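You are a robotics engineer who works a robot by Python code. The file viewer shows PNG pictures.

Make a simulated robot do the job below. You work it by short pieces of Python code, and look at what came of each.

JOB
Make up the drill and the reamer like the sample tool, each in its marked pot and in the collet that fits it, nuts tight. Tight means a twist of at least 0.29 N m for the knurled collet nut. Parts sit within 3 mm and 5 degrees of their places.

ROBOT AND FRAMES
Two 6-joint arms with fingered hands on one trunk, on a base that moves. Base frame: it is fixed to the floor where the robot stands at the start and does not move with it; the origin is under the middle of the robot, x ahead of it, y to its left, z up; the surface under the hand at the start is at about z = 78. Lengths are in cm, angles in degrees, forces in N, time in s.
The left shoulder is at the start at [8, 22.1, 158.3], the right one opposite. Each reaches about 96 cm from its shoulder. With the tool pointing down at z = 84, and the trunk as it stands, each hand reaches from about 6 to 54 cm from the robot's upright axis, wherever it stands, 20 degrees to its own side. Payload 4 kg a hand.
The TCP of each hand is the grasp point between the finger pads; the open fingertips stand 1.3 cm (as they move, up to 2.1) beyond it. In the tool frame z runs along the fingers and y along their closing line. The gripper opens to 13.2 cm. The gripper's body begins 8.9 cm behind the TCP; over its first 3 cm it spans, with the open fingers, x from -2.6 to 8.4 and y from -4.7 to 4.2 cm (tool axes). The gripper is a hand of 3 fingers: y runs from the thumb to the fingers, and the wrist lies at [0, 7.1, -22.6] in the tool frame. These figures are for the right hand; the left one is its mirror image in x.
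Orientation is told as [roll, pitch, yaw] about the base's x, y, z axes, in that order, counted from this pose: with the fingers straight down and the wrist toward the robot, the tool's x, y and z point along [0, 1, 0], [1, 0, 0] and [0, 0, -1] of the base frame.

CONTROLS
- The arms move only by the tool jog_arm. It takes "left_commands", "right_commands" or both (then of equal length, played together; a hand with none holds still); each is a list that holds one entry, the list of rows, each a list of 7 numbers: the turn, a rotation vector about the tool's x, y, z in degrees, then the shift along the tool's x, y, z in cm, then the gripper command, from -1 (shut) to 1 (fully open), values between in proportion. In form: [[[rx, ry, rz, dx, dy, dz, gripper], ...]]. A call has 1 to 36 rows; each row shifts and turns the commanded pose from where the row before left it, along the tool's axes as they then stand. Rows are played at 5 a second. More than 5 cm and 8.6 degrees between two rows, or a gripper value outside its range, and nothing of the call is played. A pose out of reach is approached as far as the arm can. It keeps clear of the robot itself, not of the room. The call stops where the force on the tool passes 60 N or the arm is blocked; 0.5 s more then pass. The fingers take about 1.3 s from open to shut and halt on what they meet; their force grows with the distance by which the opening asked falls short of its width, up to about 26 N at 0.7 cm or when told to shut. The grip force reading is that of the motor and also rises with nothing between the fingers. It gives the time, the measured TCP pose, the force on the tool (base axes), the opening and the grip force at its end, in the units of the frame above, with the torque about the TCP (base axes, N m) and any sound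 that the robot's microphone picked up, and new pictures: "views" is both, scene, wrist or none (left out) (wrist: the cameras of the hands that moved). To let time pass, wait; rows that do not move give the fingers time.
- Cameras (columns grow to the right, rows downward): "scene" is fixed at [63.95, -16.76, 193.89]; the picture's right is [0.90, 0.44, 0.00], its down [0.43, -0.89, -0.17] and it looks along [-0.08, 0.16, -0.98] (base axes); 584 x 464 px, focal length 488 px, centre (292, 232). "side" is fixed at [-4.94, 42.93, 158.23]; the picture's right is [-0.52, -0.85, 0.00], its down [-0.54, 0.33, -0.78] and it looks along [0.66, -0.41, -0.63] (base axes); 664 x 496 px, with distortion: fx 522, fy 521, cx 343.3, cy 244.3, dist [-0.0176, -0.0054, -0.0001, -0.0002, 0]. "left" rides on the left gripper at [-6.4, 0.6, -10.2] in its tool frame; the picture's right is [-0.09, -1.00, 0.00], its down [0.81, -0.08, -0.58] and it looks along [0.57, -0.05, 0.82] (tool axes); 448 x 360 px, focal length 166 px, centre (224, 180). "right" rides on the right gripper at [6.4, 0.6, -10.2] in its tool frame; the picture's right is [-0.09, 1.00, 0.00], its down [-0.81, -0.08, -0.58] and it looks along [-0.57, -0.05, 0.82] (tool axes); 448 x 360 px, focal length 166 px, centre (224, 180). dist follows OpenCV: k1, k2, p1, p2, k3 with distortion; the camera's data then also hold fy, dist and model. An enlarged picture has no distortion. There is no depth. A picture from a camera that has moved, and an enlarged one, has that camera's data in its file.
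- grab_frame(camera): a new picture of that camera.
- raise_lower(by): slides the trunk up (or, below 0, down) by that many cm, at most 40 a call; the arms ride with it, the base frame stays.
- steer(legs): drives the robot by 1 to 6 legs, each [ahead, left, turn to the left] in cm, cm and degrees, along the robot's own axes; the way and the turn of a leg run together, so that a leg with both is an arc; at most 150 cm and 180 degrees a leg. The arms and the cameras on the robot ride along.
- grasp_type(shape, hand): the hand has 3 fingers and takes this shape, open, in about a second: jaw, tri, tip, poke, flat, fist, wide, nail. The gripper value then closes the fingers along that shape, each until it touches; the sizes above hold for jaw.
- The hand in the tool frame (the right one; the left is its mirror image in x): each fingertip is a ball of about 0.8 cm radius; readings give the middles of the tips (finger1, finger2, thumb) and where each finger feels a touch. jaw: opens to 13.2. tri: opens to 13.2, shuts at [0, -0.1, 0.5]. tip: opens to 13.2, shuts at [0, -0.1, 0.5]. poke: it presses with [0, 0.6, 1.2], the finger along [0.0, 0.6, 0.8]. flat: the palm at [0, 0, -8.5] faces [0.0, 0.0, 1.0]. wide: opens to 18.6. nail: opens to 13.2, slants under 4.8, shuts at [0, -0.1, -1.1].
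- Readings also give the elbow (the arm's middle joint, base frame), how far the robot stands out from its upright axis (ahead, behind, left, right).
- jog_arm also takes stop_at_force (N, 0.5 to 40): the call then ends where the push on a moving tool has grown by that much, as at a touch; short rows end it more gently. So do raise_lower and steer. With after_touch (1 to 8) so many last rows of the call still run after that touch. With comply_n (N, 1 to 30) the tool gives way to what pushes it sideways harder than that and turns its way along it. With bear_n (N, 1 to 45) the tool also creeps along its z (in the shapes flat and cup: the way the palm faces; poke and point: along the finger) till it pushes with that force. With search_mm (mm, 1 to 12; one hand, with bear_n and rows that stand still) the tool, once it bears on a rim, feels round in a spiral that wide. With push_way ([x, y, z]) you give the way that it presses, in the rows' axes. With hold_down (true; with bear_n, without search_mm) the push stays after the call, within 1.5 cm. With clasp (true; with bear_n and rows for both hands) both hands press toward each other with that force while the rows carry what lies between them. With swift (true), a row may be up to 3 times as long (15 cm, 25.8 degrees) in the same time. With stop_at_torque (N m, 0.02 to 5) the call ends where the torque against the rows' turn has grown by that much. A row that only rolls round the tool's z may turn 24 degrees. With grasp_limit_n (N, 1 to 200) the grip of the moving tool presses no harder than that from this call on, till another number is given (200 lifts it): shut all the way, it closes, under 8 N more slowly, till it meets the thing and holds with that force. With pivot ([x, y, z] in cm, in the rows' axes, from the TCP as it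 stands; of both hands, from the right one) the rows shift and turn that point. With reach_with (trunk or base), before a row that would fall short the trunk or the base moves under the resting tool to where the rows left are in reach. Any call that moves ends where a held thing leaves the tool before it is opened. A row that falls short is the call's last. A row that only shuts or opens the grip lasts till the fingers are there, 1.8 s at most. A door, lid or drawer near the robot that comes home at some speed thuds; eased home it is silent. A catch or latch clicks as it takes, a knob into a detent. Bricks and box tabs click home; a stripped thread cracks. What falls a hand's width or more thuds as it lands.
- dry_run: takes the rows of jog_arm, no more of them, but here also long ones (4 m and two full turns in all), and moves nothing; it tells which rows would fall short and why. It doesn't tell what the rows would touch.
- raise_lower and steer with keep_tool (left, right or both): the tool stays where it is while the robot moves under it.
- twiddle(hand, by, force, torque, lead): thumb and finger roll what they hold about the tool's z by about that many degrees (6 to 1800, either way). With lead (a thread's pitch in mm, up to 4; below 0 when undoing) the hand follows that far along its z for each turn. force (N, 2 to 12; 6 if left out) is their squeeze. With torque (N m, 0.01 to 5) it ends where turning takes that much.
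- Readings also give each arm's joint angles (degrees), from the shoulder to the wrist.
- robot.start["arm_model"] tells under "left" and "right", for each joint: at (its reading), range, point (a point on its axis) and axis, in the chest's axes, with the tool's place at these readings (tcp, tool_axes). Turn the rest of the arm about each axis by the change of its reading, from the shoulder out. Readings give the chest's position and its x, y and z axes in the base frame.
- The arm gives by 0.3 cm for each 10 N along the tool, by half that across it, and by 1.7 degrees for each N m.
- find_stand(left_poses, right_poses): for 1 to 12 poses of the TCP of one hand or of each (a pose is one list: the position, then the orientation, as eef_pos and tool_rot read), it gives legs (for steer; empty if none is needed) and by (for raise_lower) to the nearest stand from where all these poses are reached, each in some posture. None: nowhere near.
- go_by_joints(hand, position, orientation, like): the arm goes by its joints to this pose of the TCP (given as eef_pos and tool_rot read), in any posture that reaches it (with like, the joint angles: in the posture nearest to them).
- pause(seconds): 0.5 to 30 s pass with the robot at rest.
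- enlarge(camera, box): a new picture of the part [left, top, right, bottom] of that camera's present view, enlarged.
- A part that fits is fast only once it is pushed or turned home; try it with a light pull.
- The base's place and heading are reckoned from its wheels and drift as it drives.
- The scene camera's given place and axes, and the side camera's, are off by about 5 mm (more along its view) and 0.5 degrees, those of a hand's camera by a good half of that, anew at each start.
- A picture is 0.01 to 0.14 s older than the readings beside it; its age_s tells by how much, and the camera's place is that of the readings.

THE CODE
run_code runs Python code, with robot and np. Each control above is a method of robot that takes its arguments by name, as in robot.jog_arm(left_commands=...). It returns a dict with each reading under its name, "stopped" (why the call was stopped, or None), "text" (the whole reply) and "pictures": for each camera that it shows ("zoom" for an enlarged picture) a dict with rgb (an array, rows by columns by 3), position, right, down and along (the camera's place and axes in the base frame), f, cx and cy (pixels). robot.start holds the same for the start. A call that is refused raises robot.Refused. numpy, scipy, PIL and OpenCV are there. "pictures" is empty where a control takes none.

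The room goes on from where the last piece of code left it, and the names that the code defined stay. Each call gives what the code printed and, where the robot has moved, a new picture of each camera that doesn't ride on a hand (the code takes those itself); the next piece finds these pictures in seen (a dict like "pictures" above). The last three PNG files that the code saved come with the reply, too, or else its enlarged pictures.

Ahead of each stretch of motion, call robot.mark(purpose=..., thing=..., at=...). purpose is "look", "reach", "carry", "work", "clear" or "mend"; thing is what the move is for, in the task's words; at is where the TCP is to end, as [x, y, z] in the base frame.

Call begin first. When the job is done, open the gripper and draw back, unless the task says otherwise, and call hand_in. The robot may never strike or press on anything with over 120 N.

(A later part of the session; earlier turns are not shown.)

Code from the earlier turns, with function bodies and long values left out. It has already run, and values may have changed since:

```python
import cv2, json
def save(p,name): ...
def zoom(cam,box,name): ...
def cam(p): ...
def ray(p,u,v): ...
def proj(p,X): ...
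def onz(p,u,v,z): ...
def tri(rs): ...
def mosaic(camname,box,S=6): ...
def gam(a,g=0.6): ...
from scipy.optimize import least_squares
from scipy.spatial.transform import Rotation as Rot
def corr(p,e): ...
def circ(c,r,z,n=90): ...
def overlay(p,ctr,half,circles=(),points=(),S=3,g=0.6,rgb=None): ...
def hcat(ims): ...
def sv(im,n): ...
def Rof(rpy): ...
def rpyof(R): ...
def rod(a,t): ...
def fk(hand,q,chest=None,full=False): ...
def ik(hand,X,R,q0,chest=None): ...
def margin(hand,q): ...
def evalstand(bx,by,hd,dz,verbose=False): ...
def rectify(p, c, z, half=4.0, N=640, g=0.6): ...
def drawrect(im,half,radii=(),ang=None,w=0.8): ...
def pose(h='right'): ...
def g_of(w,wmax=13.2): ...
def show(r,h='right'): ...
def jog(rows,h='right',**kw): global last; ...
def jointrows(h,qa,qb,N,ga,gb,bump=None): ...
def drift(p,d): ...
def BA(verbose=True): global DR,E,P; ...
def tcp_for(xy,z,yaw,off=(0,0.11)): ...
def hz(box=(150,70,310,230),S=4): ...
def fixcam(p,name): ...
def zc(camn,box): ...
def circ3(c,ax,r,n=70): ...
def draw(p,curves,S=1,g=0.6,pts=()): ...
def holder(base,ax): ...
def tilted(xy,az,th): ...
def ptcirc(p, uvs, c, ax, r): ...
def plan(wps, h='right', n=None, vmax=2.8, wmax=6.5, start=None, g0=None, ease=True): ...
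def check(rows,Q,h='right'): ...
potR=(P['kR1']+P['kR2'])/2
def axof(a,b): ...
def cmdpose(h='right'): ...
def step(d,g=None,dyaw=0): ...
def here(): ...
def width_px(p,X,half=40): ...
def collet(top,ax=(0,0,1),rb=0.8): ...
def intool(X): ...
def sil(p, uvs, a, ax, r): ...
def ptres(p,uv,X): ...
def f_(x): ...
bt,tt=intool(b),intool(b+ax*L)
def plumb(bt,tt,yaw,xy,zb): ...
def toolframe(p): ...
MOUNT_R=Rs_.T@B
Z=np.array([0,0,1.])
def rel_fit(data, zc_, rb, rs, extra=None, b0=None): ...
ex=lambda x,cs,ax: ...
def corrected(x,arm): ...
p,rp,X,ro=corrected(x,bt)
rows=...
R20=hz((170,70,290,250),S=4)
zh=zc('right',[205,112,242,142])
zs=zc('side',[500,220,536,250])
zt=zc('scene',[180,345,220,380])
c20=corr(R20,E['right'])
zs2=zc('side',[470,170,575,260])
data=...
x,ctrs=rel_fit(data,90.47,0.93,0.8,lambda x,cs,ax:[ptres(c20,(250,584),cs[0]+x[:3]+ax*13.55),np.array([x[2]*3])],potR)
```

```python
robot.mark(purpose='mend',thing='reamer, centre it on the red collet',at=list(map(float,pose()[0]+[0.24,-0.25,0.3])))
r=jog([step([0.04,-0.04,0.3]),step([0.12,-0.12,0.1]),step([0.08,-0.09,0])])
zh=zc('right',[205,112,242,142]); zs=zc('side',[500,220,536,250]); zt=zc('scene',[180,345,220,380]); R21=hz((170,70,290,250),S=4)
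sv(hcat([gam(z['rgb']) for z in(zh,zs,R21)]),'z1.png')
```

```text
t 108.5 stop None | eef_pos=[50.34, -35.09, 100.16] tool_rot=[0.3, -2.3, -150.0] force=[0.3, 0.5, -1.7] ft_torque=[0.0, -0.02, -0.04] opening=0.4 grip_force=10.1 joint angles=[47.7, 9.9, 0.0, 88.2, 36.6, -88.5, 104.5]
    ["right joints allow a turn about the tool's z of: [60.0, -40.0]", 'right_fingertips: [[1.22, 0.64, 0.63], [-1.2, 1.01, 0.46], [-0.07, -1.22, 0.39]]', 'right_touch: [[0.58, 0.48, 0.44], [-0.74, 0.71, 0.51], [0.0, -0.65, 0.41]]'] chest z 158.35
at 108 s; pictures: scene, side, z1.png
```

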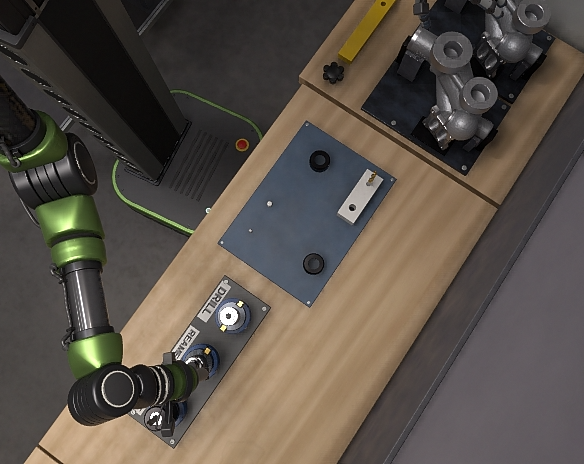

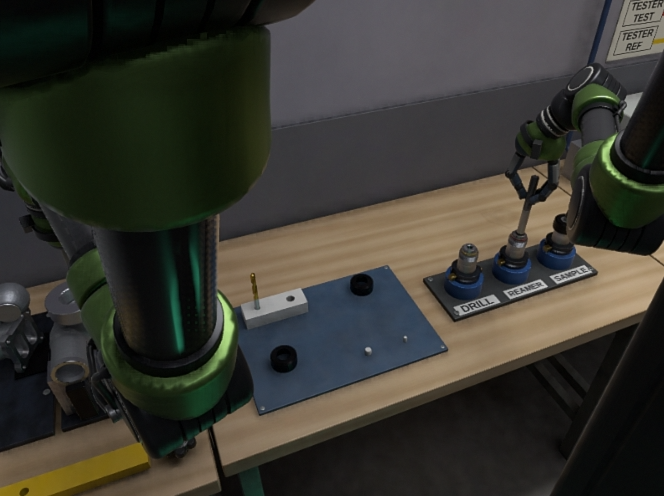

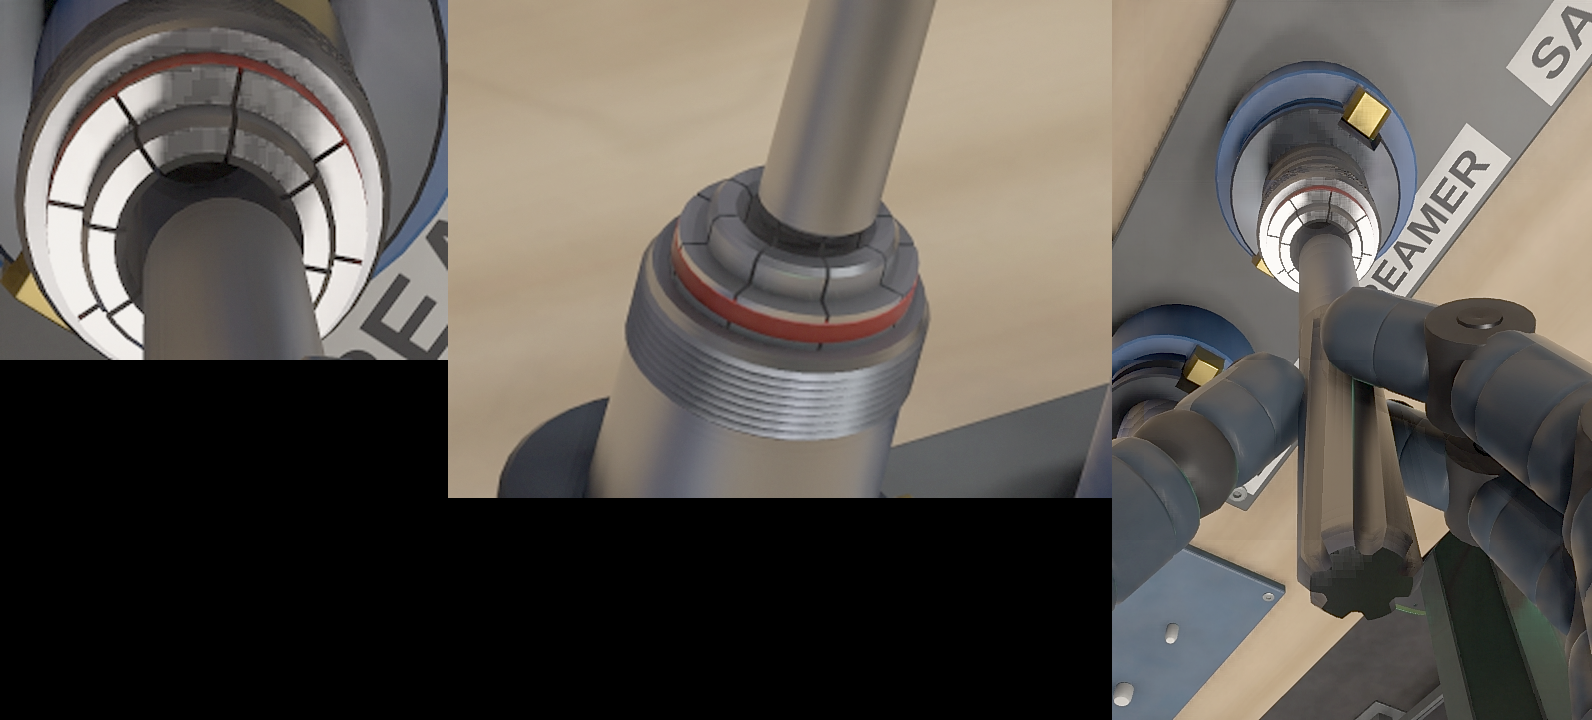

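```python
c21=corr(R21,E['right'])
data=[(zh,[(114,248),(127,204),(162,173),(207,162),(252,173),(288,206),(303,248),(126,293)],[(144,270),(154,238),(184,209),(224,198),(264,209),(293,238)],[(143,310),(143,355),(309,290),(322,355)],1),
(zs,[(290,214),(298,198),(310,238),(345,256),(385,259),(415,250),(428,230)],[(311,200),(323,218),(352,233),(385,236),(412,230),(427,216)],[(318,170),(358,5),(437,170),(485,5)],1)]
x,ctrs=rel_fit(data,90.47,0.93,0.8,lambda x,cs,ax:[ptres(c21,(250,583),cs[0]+x[:3]+ax*13.55)],potR)
print(Rof(pose()[1]).T@x[:3], cmdpose())
```

```text
bore [ 50.02 -34.75] 0.02
bore [ 50.06 -34.9 ] 0.04
offset [-0.14  0.07  0.31] lean [ 1.3  -2.41] res 0.06
[-0.13  0.1  -0.31] [ 50.48 -35.1  100.05]
at 108 s; pictures: scene, side
```

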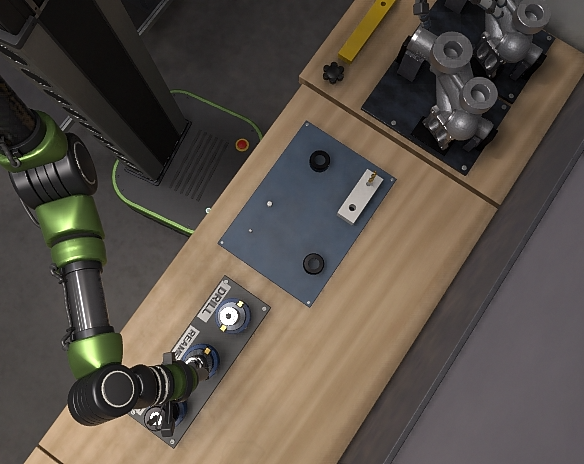

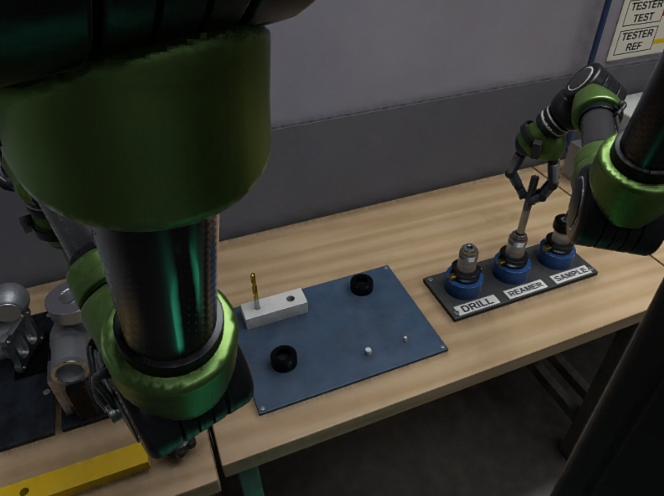

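```python
robot.mark(purpose='carry',thing='reamer into the red collet',at=[50.1,-34.8,94.9])
rows=[step([0.12,-0.08,0]),step([0.08,-0.05,-0.04])]+[step([0,0,-0.1])]*8
r=jog(rows,stop_at_force=4)
zh=zc('right',[205,112,242,142]); zs=zc('side',[500,220,536,250]); R21=hz((170,70,290,250),S=4)
sv(hcat([gam(z['rgb']) for z in(zh,zs,R21)]),'z1.png'); print(cmdpose())
```

```text
t 111.1 stop None | eef_pos=[50.71, -35.13, 99.21] tool_rot=[0.3, -2.3, -150.0] force=[-0.1, -0.6, -2.1] ft_torque=[0.0, 0.0, -0.02] opening=0.4 grip_force=10.3 joint angles=[47.4, 10.3, 0.0, 86.2, 36.6, -87.1, 103.7]
    ["right joints allow a turn about the tool's z of: [60.0, -50.0]", 'right_fingertips: [[1.22, 0.64, 0.63], [-1.2, 1.01, 0.46], [-0.07, -1.22, 0.39]]', 'right_touch: [[0.6, 0.5, 0.51], [-0.75, 0.67, 0.46], [-0.01, -0.54, 0.41]]'] chest z 158.35
[ 50.65 -35.23  99.25]
at 111 s; pictures: scene, side, z1.png
```

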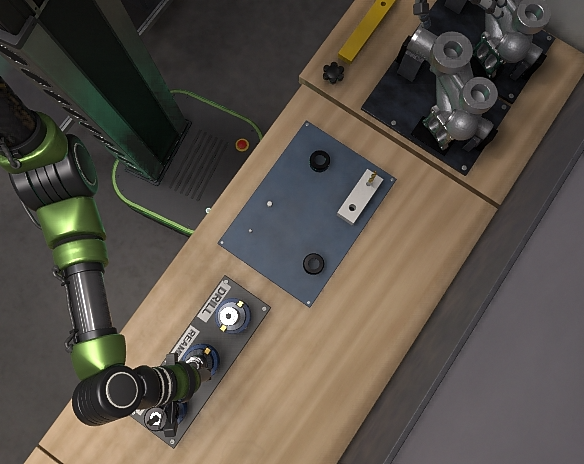

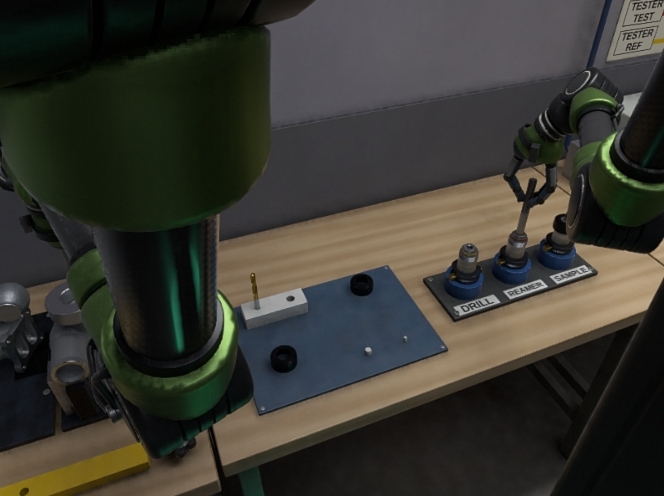

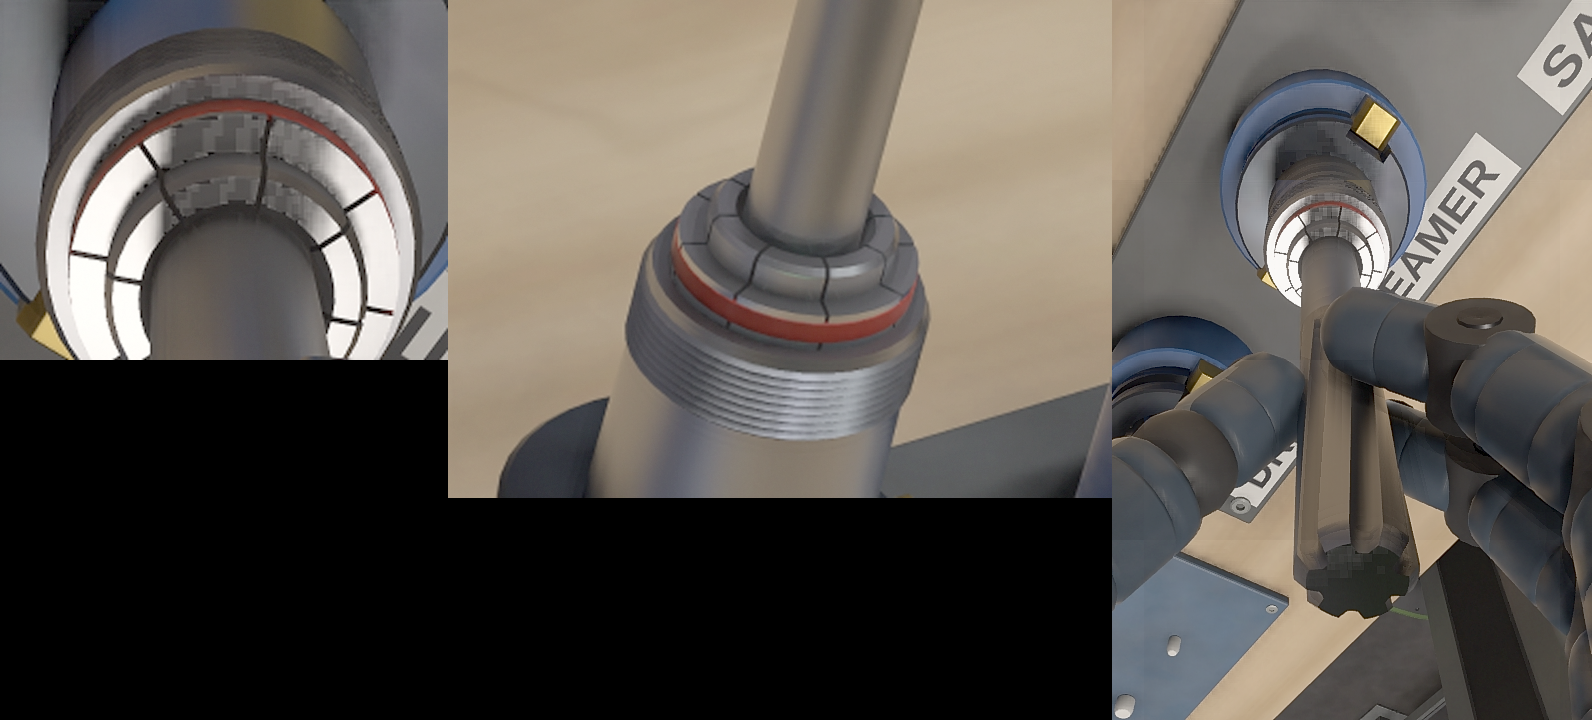

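```python
p,rp,X,ro=corrected(np.array([0,0,0,1.5,-2.2]),np.array([-0.17,-0.18,9.0])); print(p,X,ro)
rows,Q=plan([(X+[0,0,-0.7],ro,None,0.16),(X+[0,0,-3.7],ro,None,0.35),(X+[0,0,-4.8],ro,None,0.2)],start=(p,rp),ease=False)
print(len(rows)); r=jog(rows,stop_at_force=5)
R22=hz((160,70,300,260),S=4); zs=zc('side',[480,180,590,270])
sv(hcat([gam(R22['rgb']),cv2.resize(gam(zs['rgb']),None,fx=1.5,fy=1.5)]),'z1.png'); print(cmdpose())
```

```text
[ 50.65 -35.23  99.25] [ 50.41 -34.89  99.25] [   2.96   -2.1  -150.1 ]
21
t 116.0 stop stopped in row 21 (right hand): the force on the tool changed by as much as was asked; the commanded pose now lies on the row's line, as far along as the tool got | eef_pos=[50.45, -34.73, 94.85] tool_rot=[3.0, -1.8, -150.1] force=[0.6, -0.2, 1.3] ft_torque=[0.01, 0.02, -0.02] opening=0.43 grip_force=10.2 joint angles=[47.4, 8.4, 0.0, 81.1, 37.2, -79.3, 97.9]
    ["right joints allow a turn about the tool's z of: [60.0, -70.0]", "stopped in row 21 (right hand): the force on the tool changed by as much as was asked; the commanded pose now lies on the row's line, as far along as the tool got", 'right_fingertips: [[1.18, 0.71, 0.47], [-1.2, 1.01, 0.46], [-0.07, -1.22, 0.39]]', 'right_touch: [[0.57, 0.52, 0.4], [-0.79, 0.74, 0.48], [0.04, -0.59, 0.35]]'] chest z 158.35
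[ 50.46 -34.92  94.74]
at 116 s; pictures: scene, side, z1.png
```

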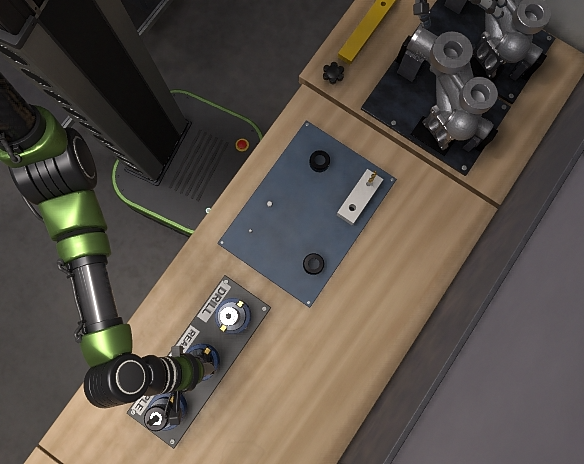

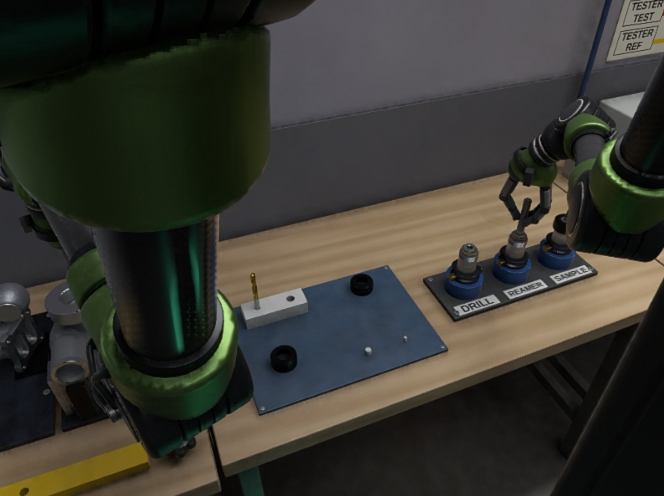

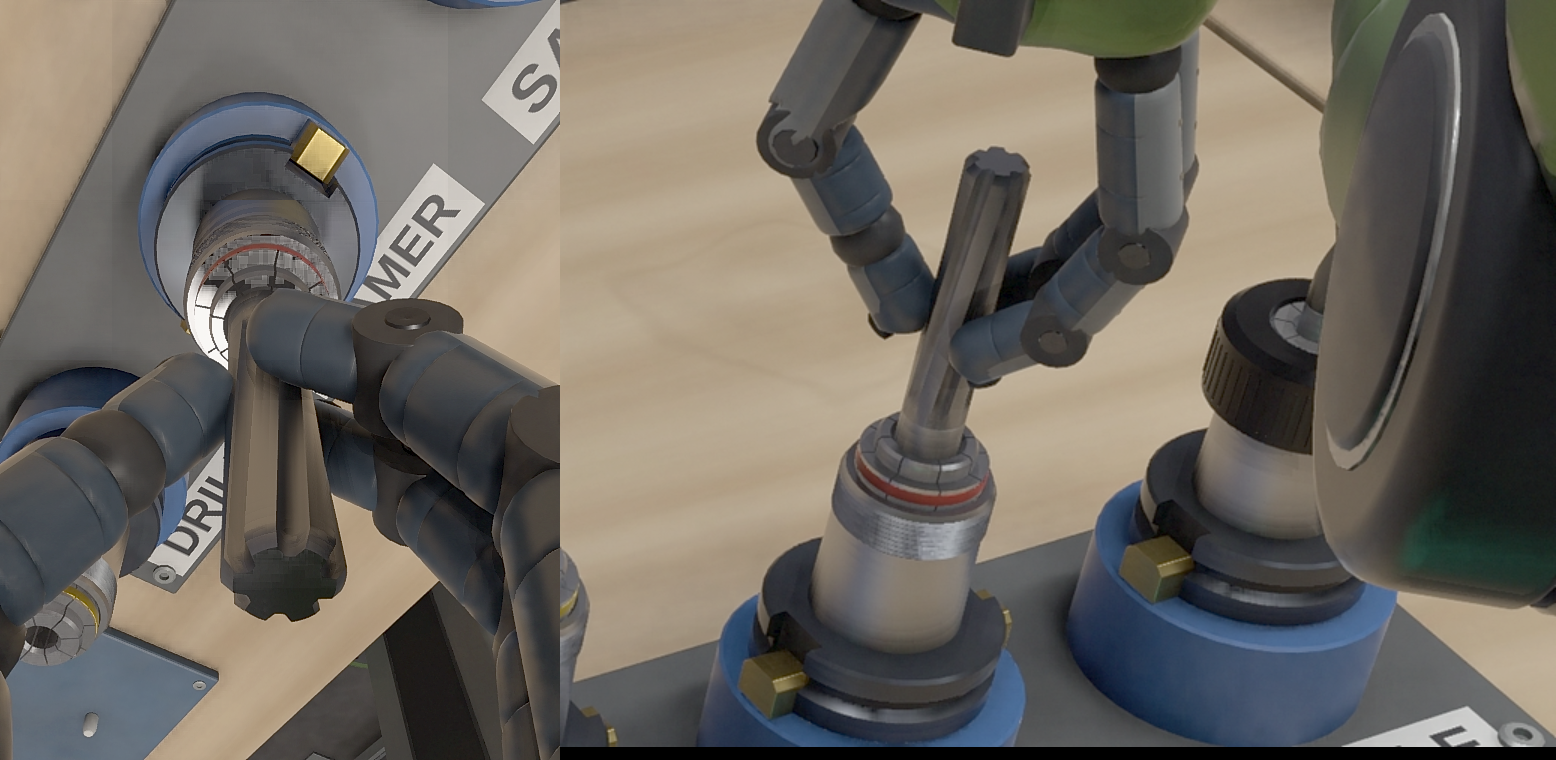

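```python
p,rp=here()
robot.mark(purpose='clear',thing='reamer',at=list(map(float,p+[0,0,6.5])))
r=jog([[0,0,0,0,0,0,g_of(2.0)],[0,0,0,0,0,0,g_of(5.5)]])
zs=zc('side',[480,180,590,270]); R23=hz((160,70,300,260),S=4); c=corr(R23,E['right'])
cv_=[circ(potR,.78,98.95),circ(potR,1.22,90.47)]
sv(hcat([draw(c,cv_),draw(zs,cv_,1.5)]),'z2.png')
p,rp=here(); X=tcp_for(P['nB'][:2]+[-0.08,-0.08],80.85,-145,(0.05,0.1))
rows,Q=plan([(p+[0,0,5.6],[0,0,-150],g_of(6.5),1.0),(p+[2,3.5,7.0],-149,g_of(7.5),1.8),([59,-16,97.5],-147,g_of(8),3.2),(X+[-0.6,-2,7],-145,g_of(8),2.8),(X+[0,0,3.4],-145,g_of(8),1.2)],start=(p,rp))
if check(rows,Q):
    robot.mark(purpose='reach',thing='collet nut for the reamer',at=list(map(float,X)))
    r=jog(rows); print('cmd',cmdpose(),X)
    R24=hz((130,50,330,220)); c=corr(R24,E['right']); h=P['nB']
    sv(hcat([gam(R24['rgb'],.5),drawrect(rectify(c,h,81.17,3.2,g=.5),3.2,(1.27,2.15))]),'z1.png')
```

```text
t 117.8 stop None | eef_pos=[50.44, -34.73, 94.84] tool_rot=[3.0, -1.9, -150.2] force=[-0.7, 0.1, -0.3] ft_torque=[0.02, 0.03, -0.03] opening=5.42 grip_force=0.1 joint angles=[47.4, 8.4, 0.0, 81.1, 37.3, -79.2, 97.9]
    ["right joints allow a turn about the tool's z of: [60.0, -70.0]", 'right_mean force: [-0.06, 0.06, 0.09]', 'right_fingertips: [[1.26, 3.49, 0.5], [-1.17, 3.5, 0.45], [0.05, -3.58, 0.37]]'] chest z 158.35
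24 rows; margin 26 every row is in reach
t 123.8 stop None | eef_pos=[63.51, -3.71, 84.12] tool_rot=[0.4, -0.2, -145.2] force=[-0.1, 0.1, 0.3] ft_torque=[0.02, 0.02, 0.0] opening=7.89 grip_force=0.0 joint angles=[3.8, 13.5, 0.0, 55.3, 36.6, -41.5, 119.5]
    ["right joints allow a turn about the tool's z of: [30.0, -60.0]", 'right_fingertips: [[1.28, 4.69, 0.45], [-1.17, 4.65, 0.51], [-0.06, -4.88, 0.45]]'] chest z 158.33
cmd [63.54 -3.7  84.2 ] [63.53 -3.63 80.85]
at 124 s; pictures: scene, side, z2.png, z1.png
```

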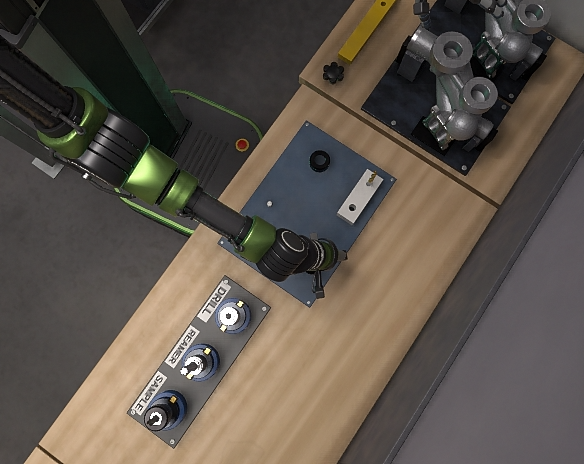

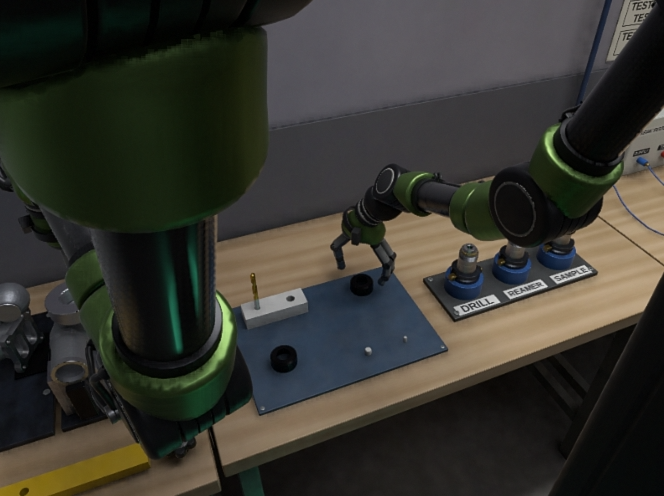

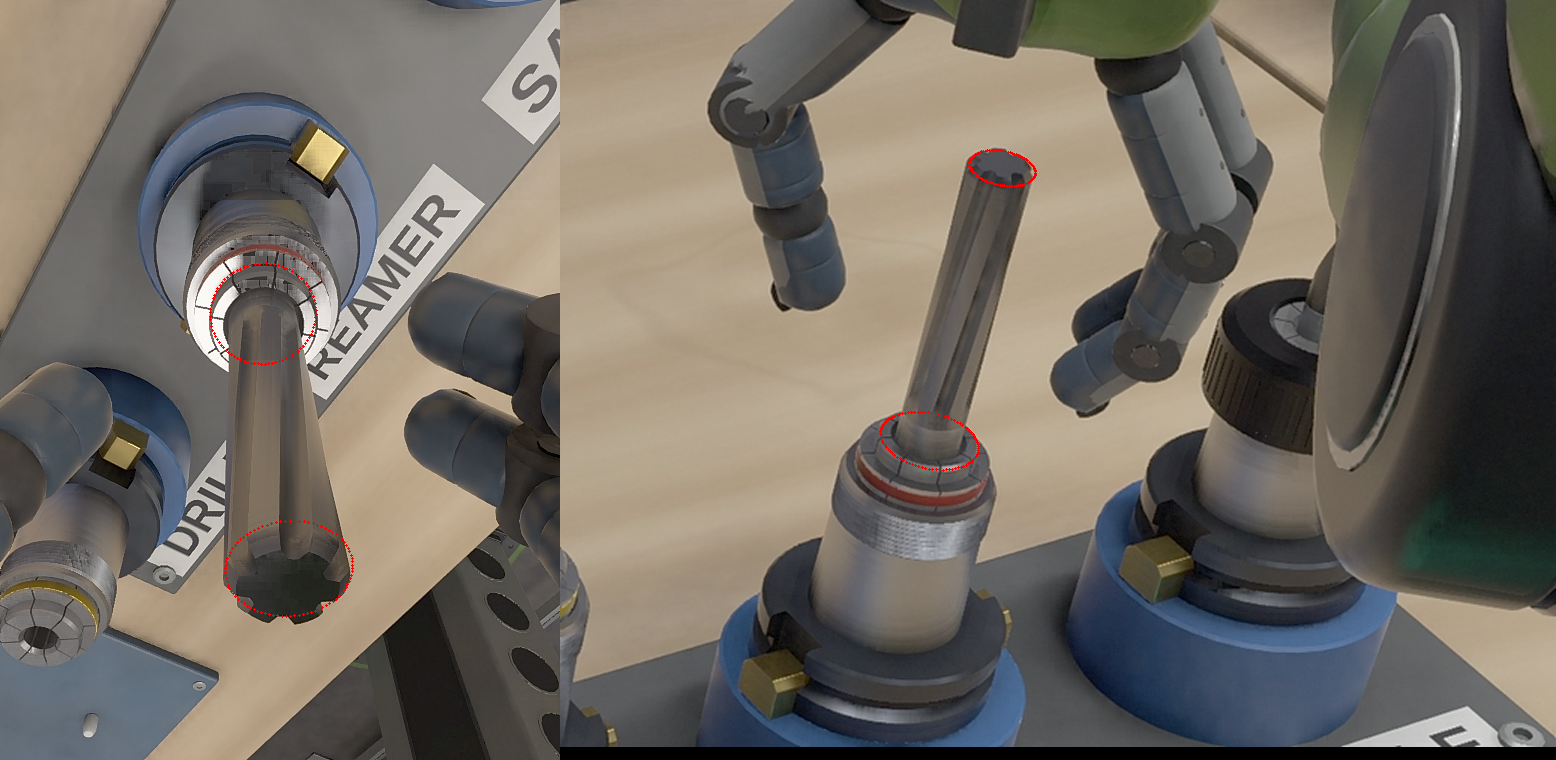

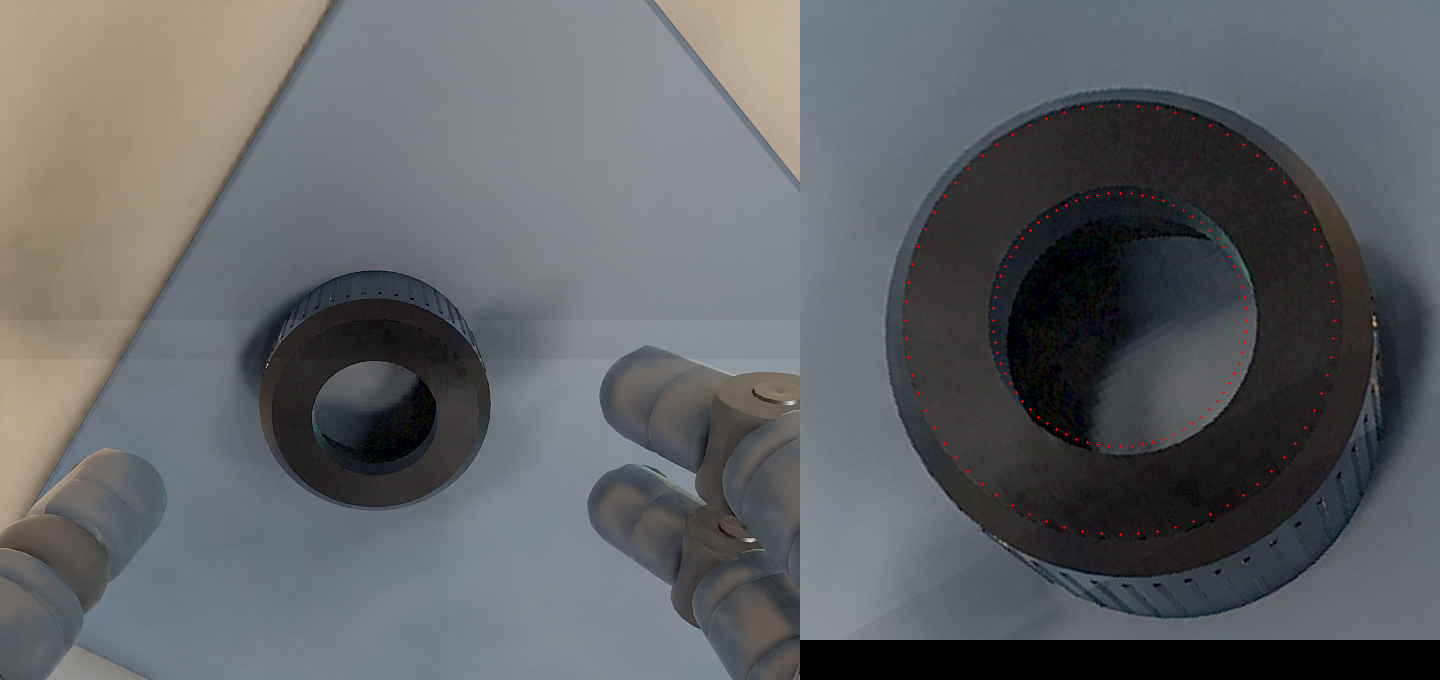

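```python
p,rp=here(); X=tcp_for([63.53,-3.66],80.85,-145,(0.03,0.1))
rows,Q=plan([(X+[0,0,1.6],-145,g_of(7.6),0.65),(X,-145,g_of(6.4),0.55)],start=(p,rp))
r=jog(rows+[[0,0,0,0,0,0,g_of(5.5)],[0,0,0,0,0,0,-1],[0,0,0,0,0,0,-1]],grasp_limit_n=14)
print('cmd',cmdpose(),X)
R25=hz((130,70,330,240)); zs=zc('side',[315,235,415,310])
sv(hcat([gam(R25['rgb'],.5),gam(zs['rgb'],.5)]),'z1.png')
```

```text
t 126.9 stop None | eef_pos=[63.74, -3.63, 80.72] tool_rot=[-0.3, -0.3, -145.0] force=[0.0, 1.1, 0.7] ft_torque=[-0.03, 0.01, -0.01] opening=4.48 grip_force=14.0 joint angles=[3.7, 18.8, 0.0, 40.9, 44.5, -35.1, 109.6]
    ["right joints allow a turn about the tool's z of: [20.0, -30.0]", 'right_mean force: [-0.08, -0.03, 0.3]', 'right_fingertips: [[1.2, 3.16, 0.49], [-1.21, 2.98, 0.46], [-0.04, -2.91, 0.28]]', 'right_touch: [[1.03, 2.52, 0.49], [-0.89, 2.44, 0.49], [0.06, -2.33, 0.28]]'] chest z 158.33
cmd [63.66 -3.6  80.77] [63.59 -3.58 80.85]
at 127 s; pictures: scene, side, z1.png
```

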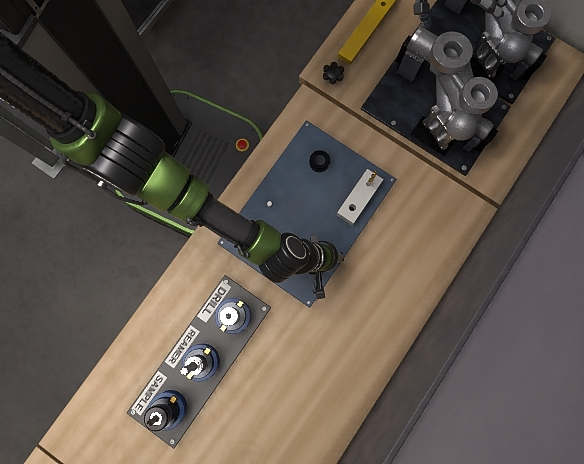

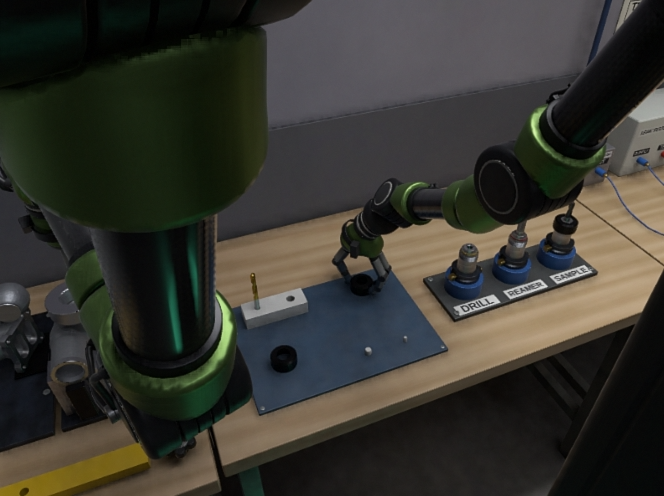

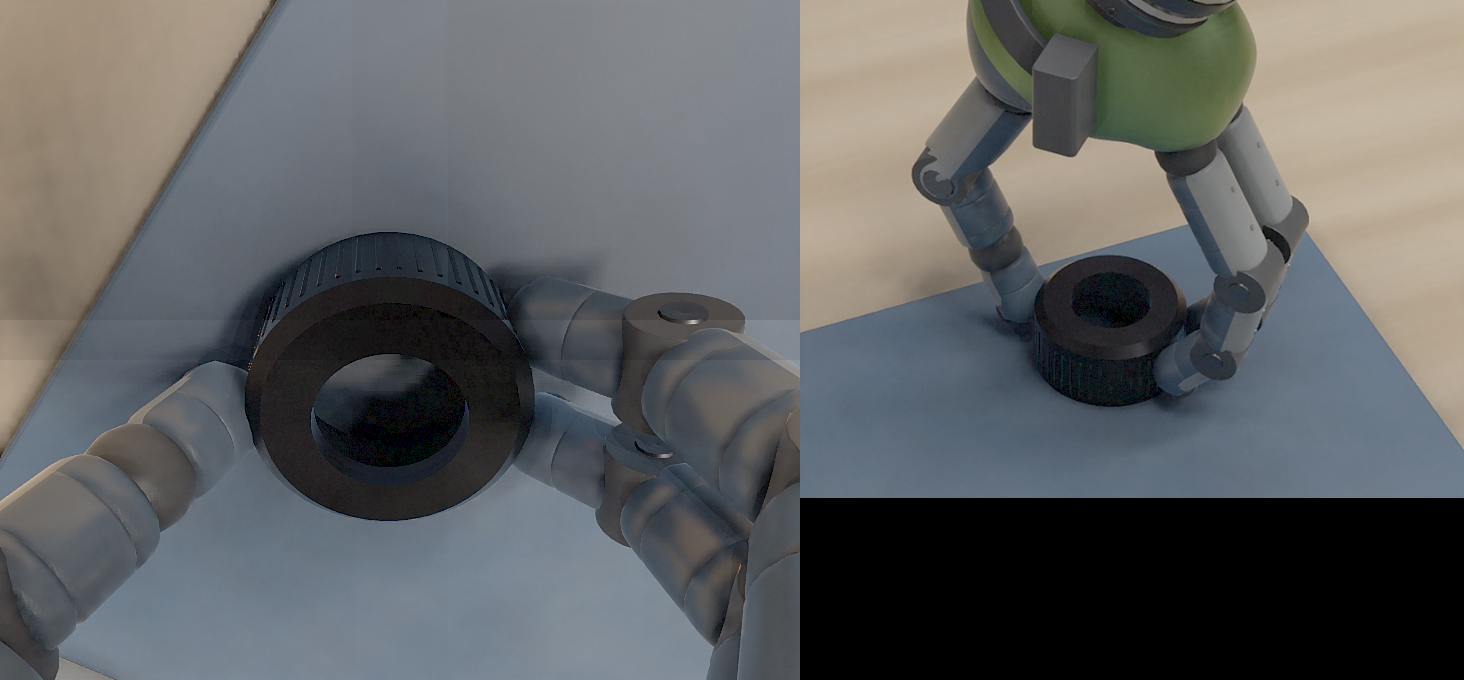

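```python
MOUNT_T=np.array([6.4,0.6,-10.2])
def toolcam(p):
    q=dict(p); q.update(position=MOUNT_T.copy(),right=MOUNT_R[:,0],down=MOUNT_R[:,1],along=MOUNT_R[:,2]); return corr(q,E['right'])
tc=toolcam(R25)
A_=[(310,420),(335,370),(390,354),(445,370),(469,420),(445,467),(390,485),(335,467)]; B_=[(260,412),(390,302),(520,412),(390,520)]
s=least_squares(lambda x:np.concatenate([ptcirc(tc,A_,np.array([x[0],x[1],-0.4]),Z,x[2]),ptcirc(tc,B_,np.array([x[0],x[1],-0.4]),Z,x[3])]),[0,0,1.35,2.2]); print(s.x,np.abs(s.fun).max())
noff=s.x[:2]
p,rp=here(); X=tcp_for(potR,101.8,-140,noff)
rows,Q=plan([(p+[0,0,1.5],-145,None,0.8),(p+[-2,-4.5,10],-144,None,2.5),([56.5,-20,101.5],-142,None,3.2),(X+[1.0,2.8,1.8],-140,None,2.6),(X,-140,None,0.9)],start=(p,rp))
def nut(top,ax=(0,0,1)):
    ax=np.array(ax,float)/np.linalg.norm(ax); top=np.array(top,float)
    return [circ3(top-ax*h,ax,r) for h,r in((0,1.35),(0,2.2),(2.4,2.5))]
if check(rows,Q):
    robot.mark(purpose='carry',thing='collet nut over the reamer onto its holder',at=list(map(float,X+[0,0,-10.5])))
    r=jog(rows); print('cmd',cmdpose(),X)
    R26=hz((150,70,310,230)); c=corr(R26,E['right']); zs=zc('side',[480,160,590,260])
    cv_=nut([*potR[:2],102.2])+[circ(potR,.78,98.95)]
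    sv(hcat([draw(c,cv_,1.3,g=.5),draw(zs,cv_,1.5)]),'z1.png')
```

```text
[-0.06  0.26  1.37  2.24] 0.026632100357015576
22 rows; margin 17 every row is in reach
t 132.5 stop None | eef_pos=[50.21, -34.82, 101.81] tool_rot=[0.2, 0.4, -139.8] force=[-0.1, 0.3, -0.6] ft_torque=[0.01, 0.02, 0.0] opening=4.32 grip_force=13.8 joint angles=[49.2, 11.4, 0.0, 88.5, 40.9, -96.7, 97.0]
    ["right joints allow a turn about the tool's z of: [70.0, -30.0]", 'right_fingertips: [[1.18, 3.02, 0.55], [-1.21, 2.98, 0.46], [-0.01, -2.84, 0.44]]', 'right_touch: [[1.09, 2.5, 0.48], [-0.84, 2.39, 0.53], [0.09, -2.33, 0.38]]'] chest z 158.29
cmd [ 50.21 -34.8  101.76] [ 50.28 -34.74 101.8 ]
at 132 s; pictures: scene, side, z1.png
```

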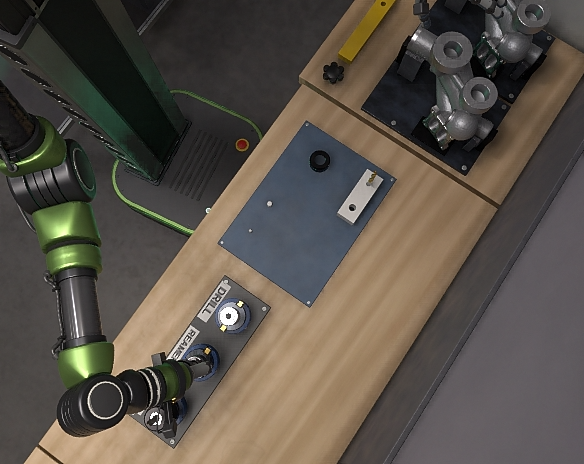

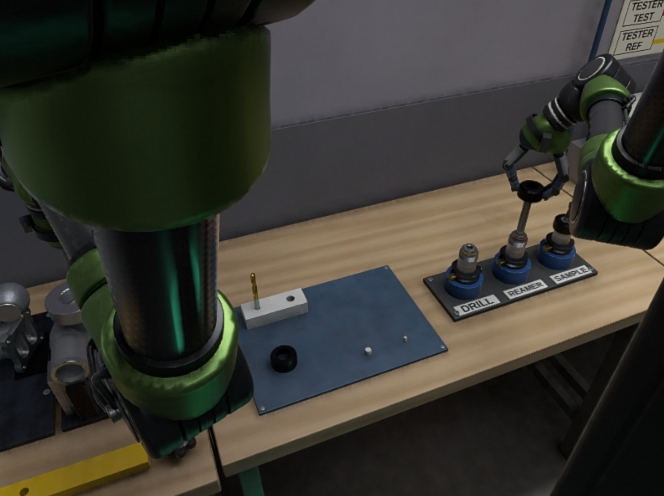

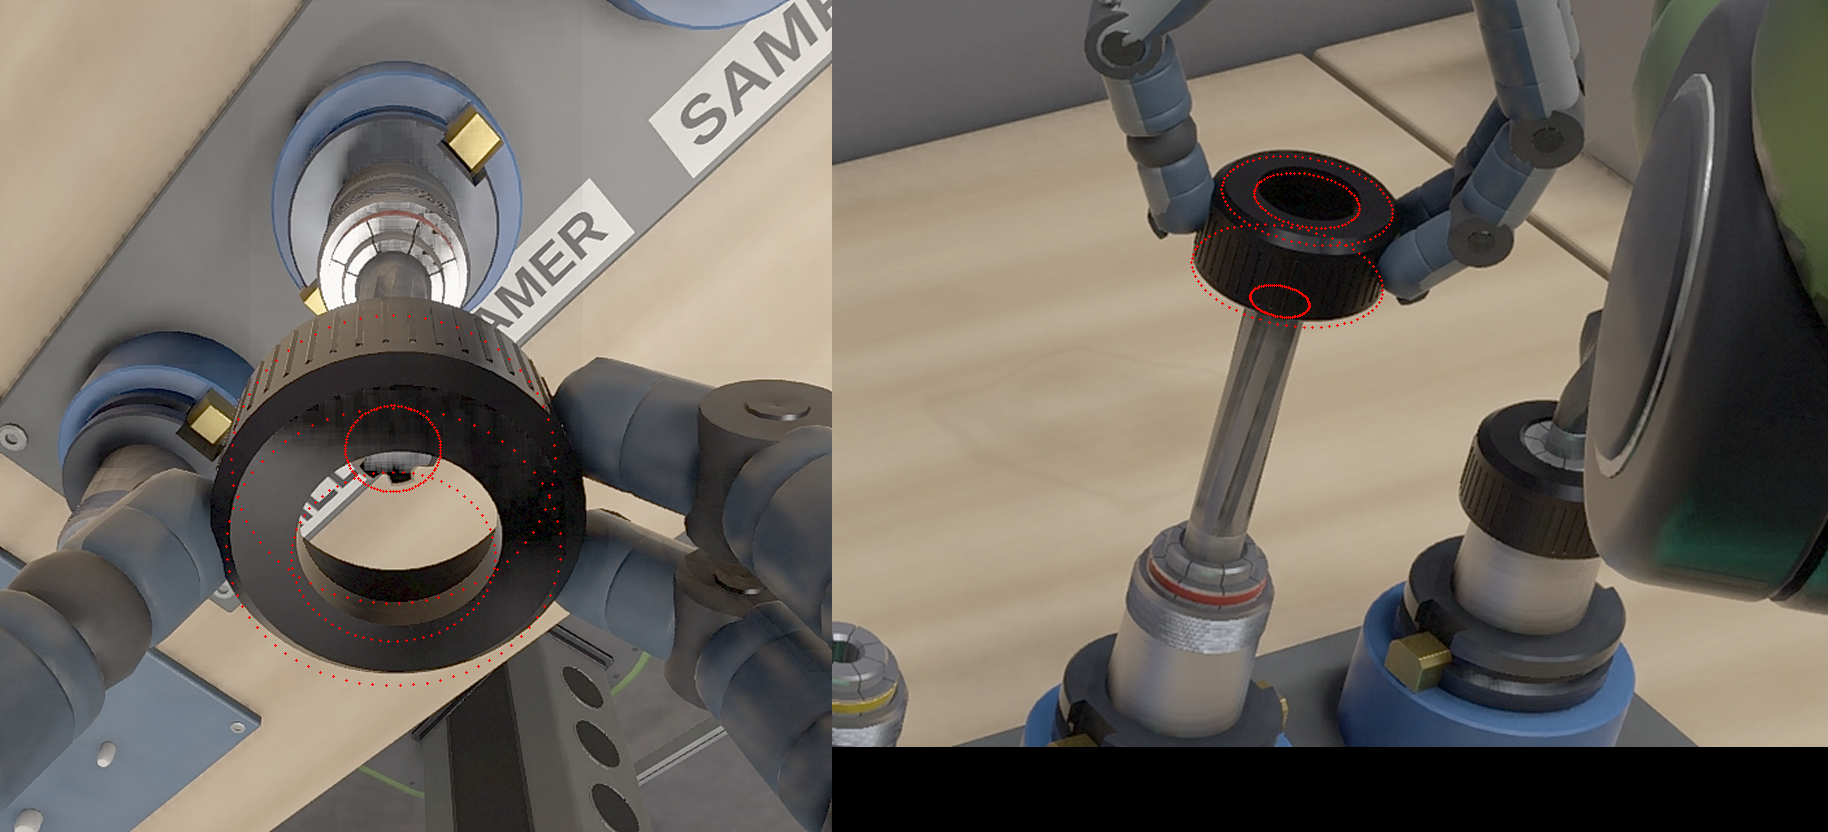

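```python
p,rp=here(); d=Rof(rp)@[-0.05,0,0]; X=p+d; X[2]=92.3
rows,Q=plan([(X,[0,0,-140],None,0.55)],start=(p,rp))
r=jog(rows,stop_at_force=5); print(cmdpose())
R27=hz((140,60,320,330)); c=corr(R27,E['right']); zs=zc('side',[480,180,580,280])
cv_=nut([*potR[:2],92.7])+[circ(potR,3.13,84.65),circ(potR,4,82.6)]
sv(hcat([draw(c,cv_,1,g=.5),draw(zs,cv_[:3]+[circ(potR,2.0,88.1)],1.7)]),'z1.png')
```

```text
t 136.9 stop None | eef_pos=[50.28, -34.78, 92.26] tool_rot=[-0.1, -0.2, -139.9] force=[-0.2, -0.4, -1.4] ft_torque=[0.02, 0.01, 0.01] opening=4.3 grip_force=14.0 joint angles=[48.8, 12.8, 0.0, 70.8, 40.3, -84.4, 86.8]
    ["right joints allow a turn about the tool's z of: [70.0, -270.0]", 'right_fingertips: [[1.18, 3.02, 0.55], [-1.21, 2.98, 0.46], [-0.01, -2.84, 0.44]]', 'right_touch: [[1.05, 2.46, 0.47], [-0.94, 2.34, 0.53], [0.11, -2.27, 0.35]]'] chest z 158.29
[ 50.28 -34.8   92.31]
at 137 s; pictures: scene, side, z1.png
```

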